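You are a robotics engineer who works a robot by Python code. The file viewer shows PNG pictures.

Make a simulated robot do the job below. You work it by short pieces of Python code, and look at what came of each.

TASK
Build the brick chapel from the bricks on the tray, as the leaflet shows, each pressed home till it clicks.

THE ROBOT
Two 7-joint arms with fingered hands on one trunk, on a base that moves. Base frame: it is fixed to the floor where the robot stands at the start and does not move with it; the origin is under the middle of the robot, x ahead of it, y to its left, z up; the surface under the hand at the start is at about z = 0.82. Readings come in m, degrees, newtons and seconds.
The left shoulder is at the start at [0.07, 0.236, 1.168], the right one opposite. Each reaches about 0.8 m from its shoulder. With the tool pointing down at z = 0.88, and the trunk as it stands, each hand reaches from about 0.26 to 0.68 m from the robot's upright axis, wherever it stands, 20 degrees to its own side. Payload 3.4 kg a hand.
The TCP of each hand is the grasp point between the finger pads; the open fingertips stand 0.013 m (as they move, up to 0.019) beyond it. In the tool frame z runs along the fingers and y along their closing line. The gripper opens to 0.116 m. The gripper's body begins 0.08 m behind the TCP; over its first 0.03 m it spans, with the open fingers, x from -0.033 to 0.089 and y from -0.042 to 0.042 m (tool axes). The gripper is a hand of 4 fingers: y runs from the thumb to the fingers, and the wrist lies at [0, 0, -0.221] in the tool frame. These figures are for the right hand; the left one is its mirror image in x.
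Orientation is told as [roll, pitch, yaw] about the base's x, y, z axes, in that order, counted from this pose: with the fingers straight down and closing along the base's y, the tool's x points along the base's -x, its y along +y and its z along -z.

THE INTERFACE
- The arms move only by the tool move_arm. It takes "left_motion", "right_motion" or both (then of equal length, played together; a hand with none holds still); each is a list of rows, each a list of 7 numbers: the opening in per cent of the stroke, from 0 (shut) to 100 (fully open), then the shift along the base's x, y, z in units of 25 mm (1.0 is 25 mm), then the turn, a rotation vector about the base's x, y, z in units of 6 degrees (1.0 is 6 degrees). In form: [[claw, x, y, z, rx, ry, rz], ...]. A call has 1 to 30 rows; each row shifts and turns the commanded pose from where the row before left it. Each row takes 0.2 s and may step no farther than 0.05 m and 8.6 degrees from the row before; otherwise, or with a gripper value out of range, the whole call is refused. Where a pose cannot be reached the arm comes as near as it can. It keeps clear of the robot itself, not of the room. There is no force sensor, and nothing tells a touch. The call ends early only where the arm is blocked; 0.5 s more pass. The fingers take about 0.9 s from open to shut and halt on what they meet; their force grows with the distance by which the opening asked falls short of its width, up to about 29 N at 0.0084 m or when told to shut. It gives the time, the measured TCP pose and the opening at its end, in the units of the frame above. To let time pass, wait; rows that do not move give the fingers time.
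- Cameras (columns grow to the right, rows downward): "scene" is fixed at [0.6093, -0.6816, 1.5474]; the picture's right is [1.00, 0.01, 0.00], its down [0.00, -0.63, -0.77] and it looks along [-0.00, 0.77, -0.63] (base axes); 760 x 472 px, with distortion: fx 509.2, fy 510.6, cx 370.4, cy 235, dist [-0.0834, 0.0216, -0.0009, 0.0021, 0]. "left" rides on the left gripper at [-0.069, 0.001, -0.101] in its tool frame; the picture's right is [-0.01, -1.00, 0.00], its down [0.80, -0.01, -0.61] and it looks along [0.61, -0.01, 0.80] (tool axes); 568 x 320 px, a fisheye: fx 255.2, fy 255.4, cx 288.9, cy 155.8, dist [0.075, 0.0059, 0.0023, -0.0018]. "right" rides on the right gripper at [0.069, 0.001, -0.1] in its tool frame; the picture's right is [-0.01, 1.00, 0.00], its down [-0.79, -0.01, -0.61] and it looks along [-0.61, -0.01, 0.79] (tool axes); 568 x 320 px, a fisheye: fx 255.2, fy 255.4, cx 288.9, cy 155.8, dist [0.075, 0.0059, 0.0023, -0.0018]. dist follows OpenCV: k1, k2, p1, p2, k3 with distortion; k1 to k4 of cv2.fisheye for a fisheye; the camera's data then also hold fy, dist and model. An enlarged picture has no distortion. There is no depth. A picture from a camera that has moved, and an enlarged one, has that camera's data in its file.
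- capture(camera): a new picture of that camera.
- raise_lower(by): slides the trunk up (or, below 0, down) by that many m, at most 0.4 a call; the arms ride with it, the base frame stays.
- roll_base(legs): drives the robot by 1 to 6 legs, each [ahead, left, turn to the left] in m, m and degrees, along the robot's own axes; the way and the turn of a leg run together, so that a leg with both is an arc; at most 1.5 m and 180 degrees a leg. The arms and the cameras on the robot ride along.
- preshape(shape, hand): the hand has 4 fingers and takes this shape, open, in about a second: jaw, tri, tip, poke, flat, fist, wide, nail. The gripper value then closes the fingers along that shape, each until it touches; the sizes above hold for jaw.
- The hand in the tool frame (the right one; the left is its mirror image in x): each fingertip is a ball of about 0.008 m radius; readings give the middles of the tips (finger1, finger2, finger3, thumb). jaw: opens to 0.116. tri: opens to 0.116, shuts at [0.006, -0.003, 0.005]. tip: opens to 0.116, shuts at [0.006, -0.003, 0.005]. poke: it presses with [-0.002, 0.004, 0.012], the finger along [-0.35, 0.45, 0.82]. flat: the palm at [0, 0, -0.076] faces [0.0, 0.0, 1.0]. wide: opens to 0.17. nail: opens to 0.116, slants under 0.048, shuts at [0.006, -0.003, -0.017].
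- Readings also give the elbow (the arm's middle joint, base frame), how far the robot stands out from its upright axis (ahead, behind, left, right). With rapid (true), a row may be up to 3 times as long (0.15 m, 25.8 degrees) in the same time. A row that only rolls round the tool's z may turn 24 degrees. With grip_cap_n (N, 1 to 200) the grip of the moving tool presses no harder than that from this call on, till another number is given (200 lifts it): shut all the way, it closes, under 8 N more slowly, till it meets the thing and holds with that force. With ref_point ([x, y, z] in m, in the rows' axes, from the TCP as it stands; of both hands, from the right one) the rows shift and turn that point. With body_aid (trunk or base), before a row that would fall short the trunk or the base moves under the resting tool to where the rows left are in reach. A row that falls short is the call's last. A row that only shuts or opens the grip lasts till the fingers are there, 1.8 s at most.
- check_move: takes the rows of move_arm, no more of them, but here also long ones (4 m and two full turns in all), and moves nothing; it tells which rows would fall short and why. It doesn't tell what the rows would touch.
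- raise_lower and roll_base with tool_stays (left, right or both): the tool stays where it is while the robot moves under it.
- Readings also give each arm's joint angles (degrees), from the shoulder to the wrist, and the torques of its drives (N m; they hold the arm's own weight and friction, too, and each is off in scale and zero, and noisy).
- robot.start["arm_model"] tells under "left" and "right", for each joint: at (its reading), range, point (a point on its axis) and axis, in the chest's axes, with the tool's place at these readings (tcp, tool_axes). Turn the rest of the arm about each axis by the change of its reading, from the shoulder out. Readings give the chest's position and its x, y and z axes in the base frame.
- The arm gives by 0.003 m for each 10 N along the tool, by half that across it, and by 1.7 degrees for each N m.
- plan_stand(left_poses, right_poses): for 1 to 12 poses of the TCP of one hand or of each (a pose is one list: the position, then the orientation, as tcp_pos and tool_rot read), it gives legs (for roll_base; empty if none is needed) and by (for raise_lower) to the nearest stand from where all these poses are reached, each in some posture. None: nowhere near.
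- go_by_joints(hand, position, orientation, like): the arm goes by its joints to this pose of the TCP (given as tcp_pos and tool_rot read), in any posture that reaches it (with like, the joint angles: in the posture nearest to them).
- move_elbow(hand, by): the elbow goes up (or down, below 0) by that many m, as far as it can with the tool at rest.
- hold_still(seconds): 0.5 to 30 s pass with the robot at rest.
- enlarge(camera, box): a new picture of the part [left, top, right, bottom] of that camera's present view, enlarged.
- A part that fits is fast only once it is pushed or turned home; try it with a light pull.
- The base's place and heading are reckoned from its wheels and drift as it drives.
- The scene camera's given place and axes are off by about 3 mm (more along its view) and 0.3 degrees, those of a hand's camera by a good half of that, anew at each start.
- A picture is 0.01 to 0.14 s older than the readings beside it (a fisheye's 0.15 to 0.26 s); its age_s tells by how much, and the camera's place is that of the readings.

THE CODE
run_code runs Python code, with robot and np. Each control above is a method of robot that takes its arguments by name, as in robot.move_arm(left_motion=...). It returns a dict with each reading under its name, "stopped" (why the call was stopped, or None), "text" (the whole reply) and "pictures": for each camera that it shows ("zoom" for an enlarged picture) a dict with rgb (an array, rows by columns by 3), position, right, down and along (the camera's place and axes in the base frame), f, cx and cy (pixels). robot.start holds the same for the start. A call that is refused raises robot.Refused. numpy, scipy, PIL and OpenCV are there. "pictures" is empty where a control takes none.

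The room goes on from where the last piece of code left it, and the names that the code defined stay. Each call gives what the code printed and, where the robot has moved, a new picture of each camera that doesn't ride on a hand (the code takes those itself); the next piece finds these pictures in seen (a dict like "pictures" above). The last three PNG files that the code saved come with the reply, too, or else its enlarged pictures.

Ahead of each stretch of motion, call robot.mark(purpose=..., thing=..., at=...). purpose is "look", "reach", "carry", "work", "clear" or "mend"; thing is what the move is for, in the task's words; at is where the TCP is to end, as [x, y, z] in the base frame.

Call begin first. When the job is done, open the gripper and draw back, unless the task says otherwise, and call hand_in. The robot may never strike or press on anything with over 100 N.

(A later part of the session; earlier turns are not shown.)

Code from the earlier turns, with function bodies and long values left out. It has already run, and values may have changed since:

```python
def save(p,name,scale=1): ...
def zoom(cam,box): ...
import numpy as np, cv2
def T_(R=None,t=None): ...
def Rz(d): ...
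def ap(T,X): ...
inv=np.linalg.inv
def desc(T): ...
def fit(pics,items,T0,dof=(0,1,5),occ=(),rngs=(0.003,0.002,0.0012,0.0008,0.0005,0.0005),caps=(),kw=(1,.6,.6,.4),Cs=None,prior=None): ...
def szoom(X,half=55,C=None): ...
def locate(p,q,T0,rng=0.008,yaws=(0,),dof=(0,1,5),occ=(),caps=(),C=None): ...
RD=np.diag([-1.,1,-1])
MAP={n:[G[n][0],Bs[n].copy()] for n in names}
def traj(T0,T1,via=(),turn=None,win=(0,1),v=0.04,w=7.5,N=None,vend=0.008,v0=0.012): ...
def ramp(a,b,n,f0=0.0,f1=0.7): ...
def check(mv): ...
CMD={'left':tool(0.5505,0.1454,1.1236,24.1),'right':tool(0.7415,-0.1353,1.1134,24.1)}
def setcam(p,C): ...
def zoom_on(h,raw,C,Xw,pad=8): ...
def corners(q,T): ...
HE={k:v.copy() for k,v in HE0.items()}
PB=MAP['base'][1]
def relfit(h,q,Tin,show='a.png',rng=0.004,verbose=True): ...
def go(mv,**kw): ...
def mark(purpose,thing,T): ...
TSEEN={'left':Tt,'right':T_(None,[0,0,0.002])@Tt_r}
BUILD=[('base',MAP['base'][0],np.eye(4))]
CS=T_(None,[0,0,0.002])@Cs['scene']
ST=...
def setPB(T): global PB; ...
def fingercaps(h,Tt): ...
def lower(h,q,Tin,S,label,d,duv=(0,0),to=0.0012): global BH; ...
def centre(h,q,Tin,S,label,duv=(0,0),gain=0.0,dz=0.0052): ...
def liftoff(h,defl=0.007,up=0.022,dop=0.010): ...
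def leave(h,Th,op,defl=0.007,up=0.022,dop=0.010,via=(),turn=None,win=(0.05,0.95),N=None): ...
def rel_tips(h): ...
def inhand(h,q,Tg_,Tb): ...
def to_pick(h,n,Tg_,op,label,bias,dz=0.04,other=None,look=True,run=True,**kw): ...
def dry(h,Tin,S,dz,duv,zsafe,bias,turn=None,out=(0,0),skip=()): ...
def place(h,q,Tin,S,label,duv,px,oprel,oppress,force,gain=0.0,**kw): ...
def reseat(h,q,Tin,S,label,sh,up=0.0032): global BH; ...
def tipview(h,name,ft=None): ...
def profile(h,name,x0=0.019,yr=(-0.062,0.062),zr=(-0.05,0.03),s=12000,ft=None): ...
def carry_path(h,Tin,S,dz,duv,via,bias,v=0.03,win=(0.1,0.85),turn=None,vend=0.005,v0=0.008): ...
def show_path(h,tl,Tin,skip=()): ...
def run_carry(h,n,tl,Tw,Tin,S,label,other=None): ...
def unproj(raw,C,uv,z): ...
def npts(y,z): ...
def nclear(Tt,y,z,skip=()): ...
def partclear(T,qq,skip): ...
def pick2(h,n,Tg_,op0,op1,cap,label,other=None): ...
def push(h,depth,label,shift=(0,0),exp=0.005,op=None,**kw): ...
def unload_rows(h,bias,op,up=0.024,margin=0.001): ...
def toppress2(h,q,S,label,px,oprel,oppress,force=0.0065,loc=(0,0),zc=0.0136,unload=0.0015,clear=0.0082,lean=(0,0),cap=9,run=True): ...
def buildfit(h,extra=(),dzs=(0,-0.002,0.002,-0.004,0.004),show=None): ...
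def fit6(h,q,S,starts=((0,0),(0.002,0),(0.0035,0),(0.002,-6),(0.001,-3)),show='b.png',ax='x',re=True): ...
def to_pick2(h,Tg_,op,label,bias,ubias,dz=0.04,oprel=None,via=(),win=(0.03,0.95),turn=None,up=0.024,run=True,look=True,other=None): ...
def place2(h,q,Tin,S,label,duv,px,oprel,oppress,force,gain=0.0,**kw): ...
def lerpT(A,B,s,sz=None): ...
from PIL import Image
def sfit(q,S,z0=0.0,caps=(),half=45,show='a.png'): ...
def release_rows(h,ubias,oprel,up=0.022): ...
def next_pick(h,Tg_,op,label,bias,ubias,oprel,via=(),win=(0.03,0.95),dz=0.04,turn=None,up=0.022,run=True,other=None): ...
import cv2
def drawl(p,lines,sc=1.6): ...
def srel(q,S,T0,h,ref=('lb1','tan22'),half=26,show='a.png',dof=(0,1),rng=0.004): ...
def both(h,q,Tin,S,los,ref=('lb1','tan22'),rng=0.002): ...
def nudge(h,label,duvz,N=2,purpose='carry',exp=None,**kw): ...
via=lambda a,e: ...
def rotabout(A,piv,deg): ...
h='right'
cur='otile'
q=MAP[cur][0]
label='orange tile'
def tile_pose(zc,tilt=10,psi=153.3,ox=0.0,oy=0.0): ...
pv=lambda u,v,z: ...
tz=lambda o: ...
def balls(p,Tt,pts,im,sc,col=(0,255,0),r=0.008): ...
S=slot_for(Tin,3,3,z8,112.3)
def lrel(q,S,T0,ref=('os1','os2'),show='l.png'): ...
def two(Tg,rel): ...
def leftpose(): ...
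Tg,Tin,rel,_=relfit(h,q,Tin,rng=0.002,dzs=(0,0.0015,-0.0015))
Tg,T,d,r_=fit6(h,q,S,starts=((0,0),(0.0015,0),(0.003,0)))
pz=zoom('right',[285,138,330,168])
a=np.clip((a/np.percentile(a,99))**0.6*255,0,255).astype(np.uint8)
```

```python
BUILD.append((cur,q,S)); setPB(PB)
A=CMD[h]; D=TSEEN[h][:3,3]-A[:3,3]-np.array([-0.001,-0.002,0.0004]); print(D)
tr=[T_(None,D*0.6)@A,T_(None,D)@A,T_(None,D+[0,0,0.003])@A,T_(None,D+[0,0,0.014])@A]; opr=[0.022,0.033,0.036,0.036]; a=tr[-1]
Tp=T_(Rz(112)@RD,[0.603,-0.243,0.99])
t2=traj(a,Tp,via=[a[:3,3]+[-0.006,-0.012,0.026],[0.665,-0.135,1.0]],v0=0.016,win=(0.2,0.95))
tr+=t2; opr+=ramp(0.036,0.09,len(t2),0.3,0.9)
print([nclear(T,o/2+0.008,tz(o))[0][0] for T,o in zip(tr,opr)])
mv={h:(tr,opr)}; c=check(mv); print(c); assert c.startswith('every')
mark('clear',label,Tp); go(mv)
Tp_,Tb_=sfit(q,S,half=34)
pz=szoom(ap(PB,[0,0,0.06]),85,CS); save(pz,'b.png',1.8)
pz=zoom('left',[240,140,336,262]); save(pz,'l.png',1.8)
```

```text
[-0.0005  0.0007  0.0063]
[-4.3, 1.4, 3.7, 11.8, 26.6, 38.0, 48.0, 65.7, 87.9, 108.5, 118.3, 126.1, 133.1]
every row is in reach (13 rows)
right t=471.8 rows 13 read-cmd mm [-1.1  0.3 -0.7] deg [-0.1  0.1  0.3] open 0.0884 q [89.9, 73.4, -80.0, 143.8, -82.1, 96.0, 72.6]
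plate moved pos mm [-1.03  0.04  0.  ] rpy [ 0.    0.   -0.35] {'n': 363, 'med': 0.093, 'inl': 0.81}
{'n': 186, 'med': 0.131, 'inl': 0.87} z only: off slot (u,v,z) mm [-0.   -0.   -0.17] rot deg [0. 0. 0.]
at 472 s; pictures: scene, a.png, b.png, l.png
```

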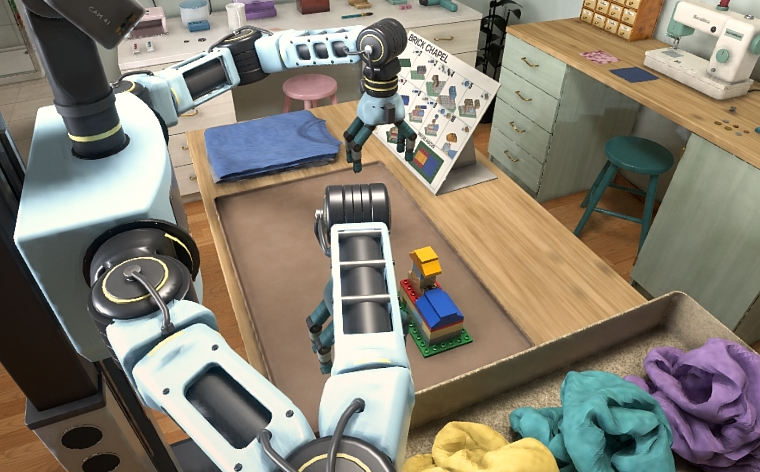

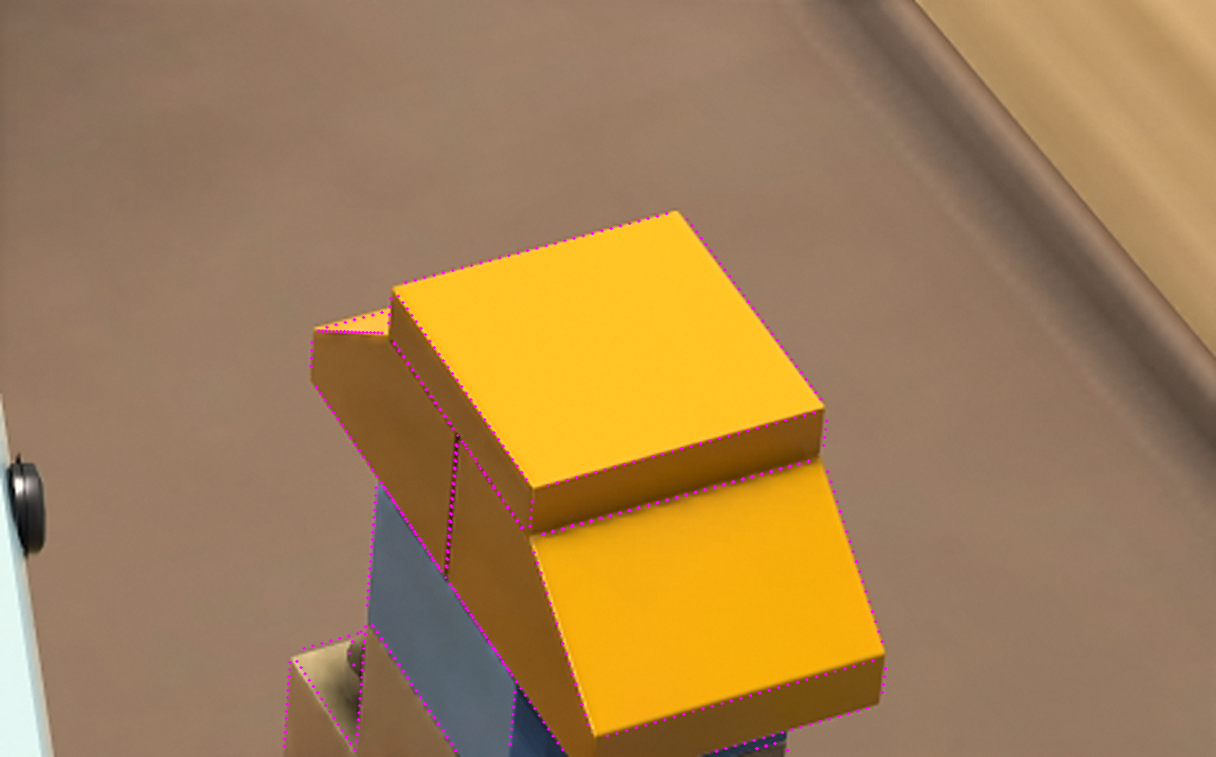

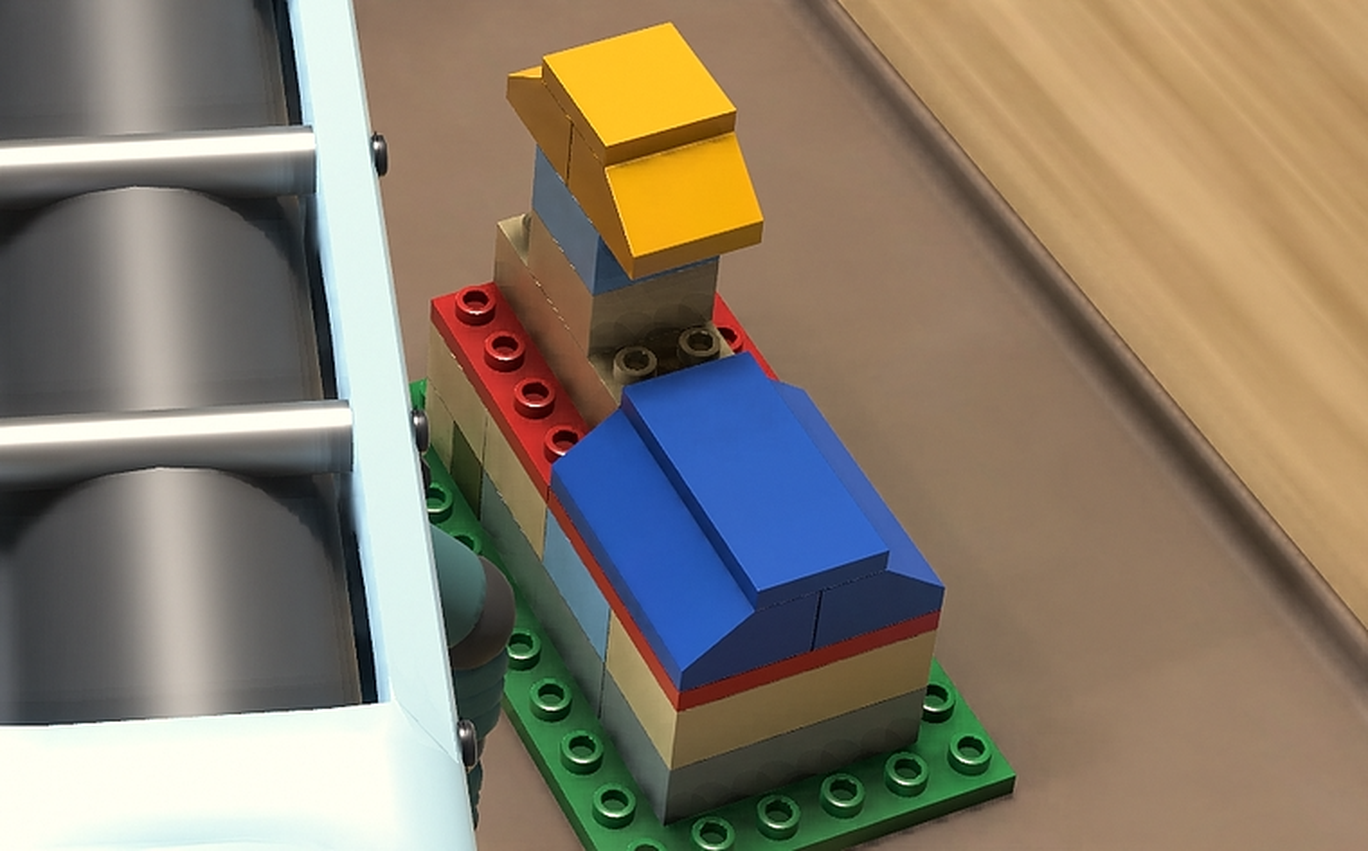

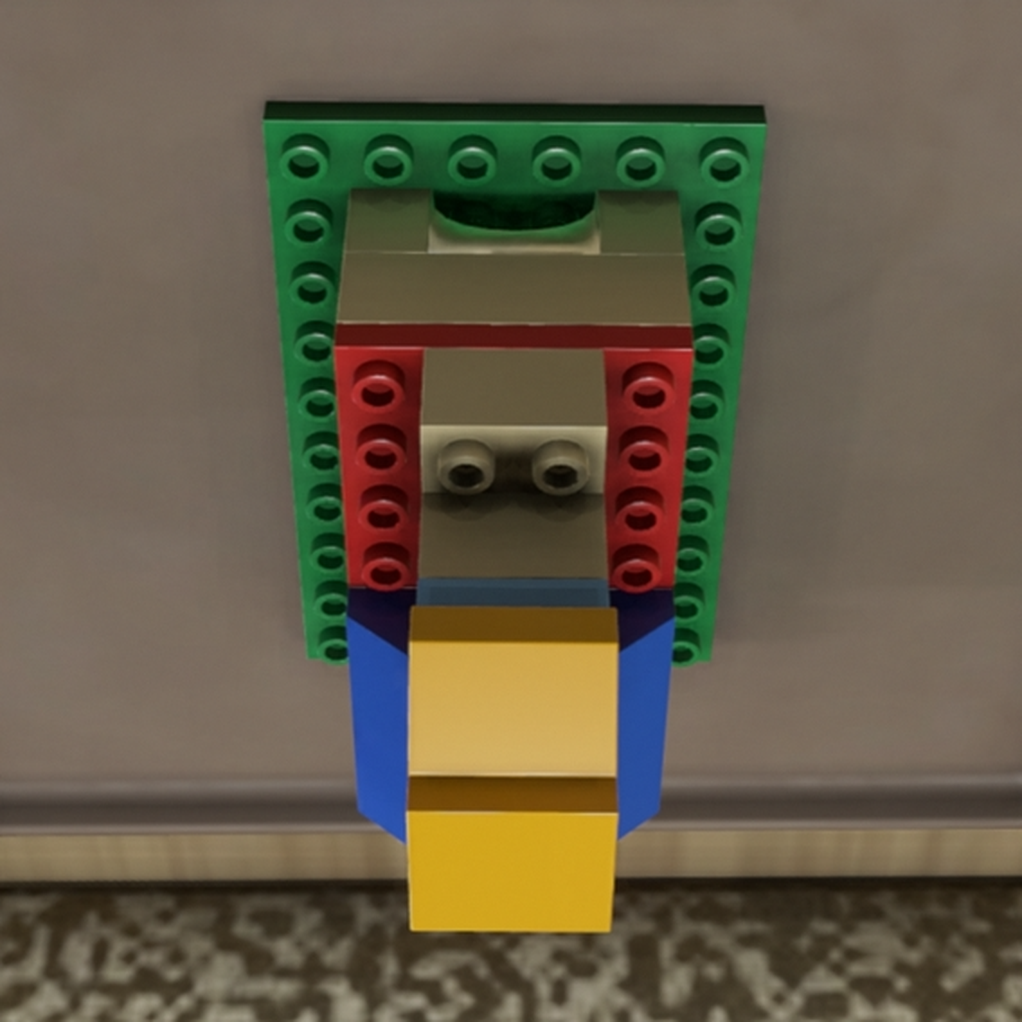

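```python
ps=szoom(ap(PB,[0,0,0.058]),100,CS); setcam(ps,CS)
its=[(qq,S_) for n,qq,S_ in BUILD]
caps=fingercaps('right',CMD['right'])
Tp_,i1=locate(ps,its,PB,0.002,yaws=(-1,0,1),dof=(0,1,5),caps=caps); print(desc(Tp_),i1)
for n,qq,S_ in BUILD:
    occ=[(a,Tp_@b) for m,a,b in BUILD if m!=n]
    pp=szoom(ap(Tp_@S_,[0,0,qq.h/2]),55,CS); setcam(pp,CS); best=None
    for z in (0,0.0015,0.003):
        try: T,i=fit([pp],[(qq,np.eye(4))],T_(None,[0,0,z])@Tp_@S_,dof=(2,),occ=occ,caps=caps,rngs=(0.001,0.0007,0.0005,0.0005))
        except Exception: continue
        if best is None or i['n']*i['inl']>best[1]['n']*best[1]['inl']: best=(T,i)
    print(n, None if best is None else (round(((inv(Tp_)@best[0])[2,3]-S_[2,3])*1e3,2),best[1]))
now=robot.capture(camera='scene')['pictures']['scene']['rgb']; st=robot.start['pictures']['scene']['rgb']
Image.fromarray(np.vstack([st,now])).resize((1140,1416)).save('a.png')
raw=robot.capture(camera='right')['pictures']['right']
pz=zoom_on('right',raw,CMD['right']@HE['right'],np.vstack([corners(qq,PB@S_) for qq,S_ in its]),pad=10); save(pz,'b.png',1.8)
print(len(BUILD),[n for n in MAP if n not in [b[0] for b in BUILD]])
```

```text
pos mm [725.8  -53.82 822.  ] rpy [  0.     0.   -68.03] {'n': 3825, 'med': 0.159, 'inl': 0.59}
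base (np.float64(-0.38), {'n': 560, 'med': 0.069, 'inl': 0.86})
gray2 None
gray3 (np.float64(0.16), {'n': 131, 'med': 0.066, 'inl': 0.91})
gray1 (np.float64(-0.08), {'n': 226, 'med': 0.054, 'inl': 0.82})
brown (np.float64(-0.02), {'n': 60, 'med': 0.069, 'inl': 0.7})
arch (np.float64(0.38), {'n': 45, 'med': 0.144, 'inl': 0.6})
lb3 None
lb2 (np.float64(0.21), {'n': 92, 'med': 0.044, 'inl': 0.83})
tan1 (np.float64(-0.17), {'n': 231, 'med': 0.057, 'inl': 0.92})
tan3 (np.float64(0.1), {'n': 92, 'med': 0.045, 'inl': 0.78})
tan2 (np.float64(-0.02), {'n': 85, 'med': 0.057, 'inl': 0.79})
red2 (np.float64(-0.19), {'n': 306, 'med': 0.082, 'inl': 0.83})
red1 (np.float64(0.09), {'n': 256, 'med': 0.064, 'inl': 0.96})
bs1 (np.float64(0.17), {'n': 154, 'med': 0.08, 'inl': 0.77})
bs2 (np.float64(0.62), {'n': 285, 'med': 0.085, 'inl': 0.84})
tan4 (np.float64(-0.01), {'n': 209, 'med': 0.107, 'inl': 0.86})
btile (np.float64(0.06), {'n': 281, 'med': 0.122, 'inl': 0.78})
tan22 (np.float64(0.62), {'n': 150, 'med': 0.081, 'inl': 0.85})
lb1 (np.float64(0.69), {'n': 121, 'med': 0.05, 'inl': 0.95})
os2 (np.float64(0.76), {'n': 89, 'med': 0.101, 'inl': 0.74})
os1 (np.float64(1.05), {'n': 189, 'med': 0.155, 'inl': 0.65})
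otile (np.float64(0.56), {'n': 185, 'med': 0.191, 'inl': 0.55})
22 []
at 472 s; pictures: a.png, b.png
```

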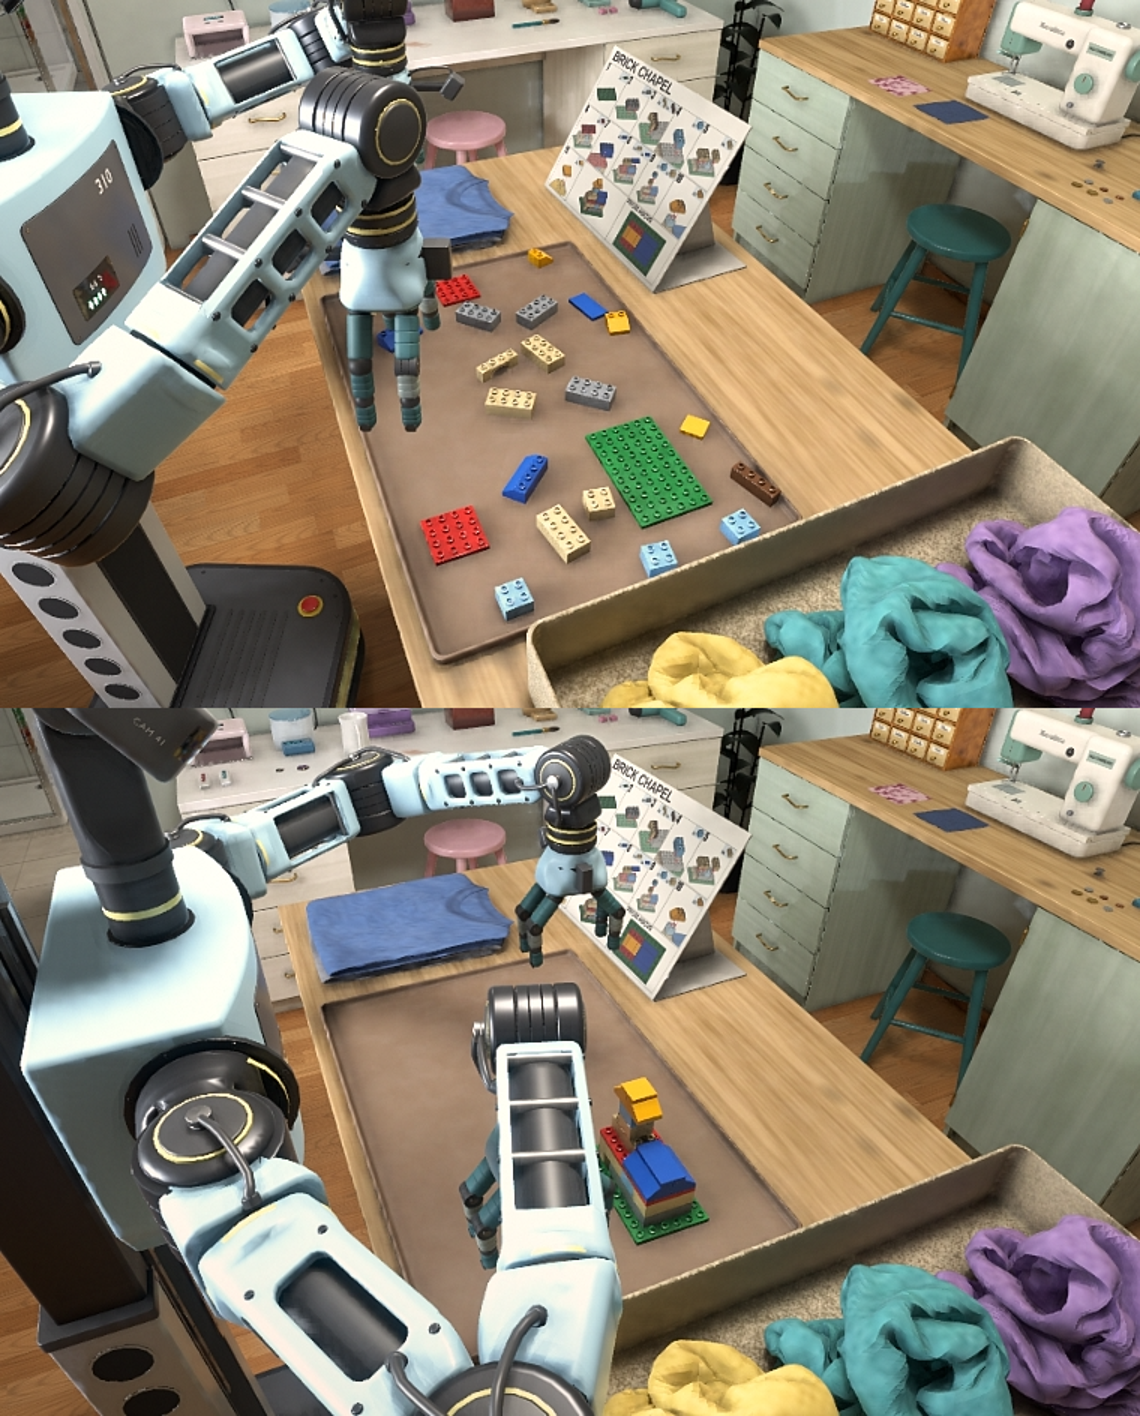

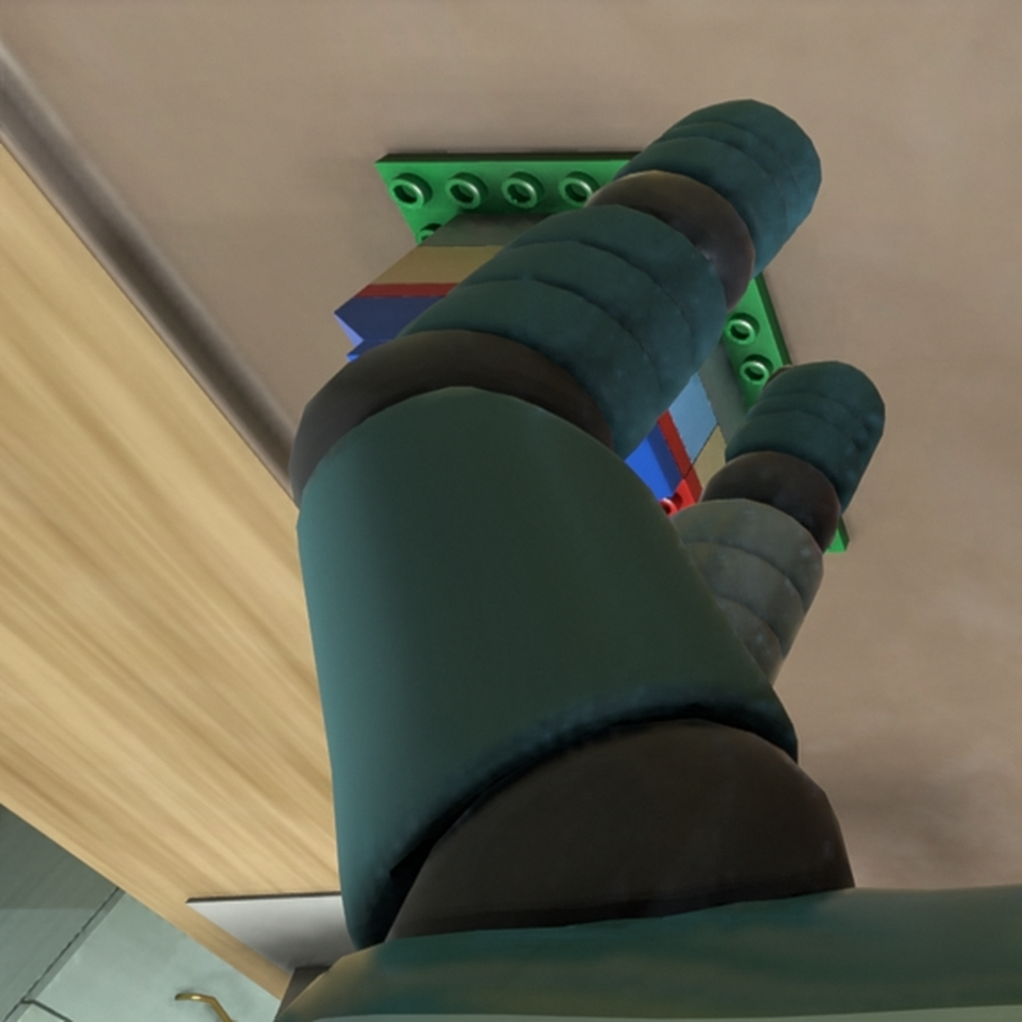

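Request:
hand_in()

```text
Handed in.
```

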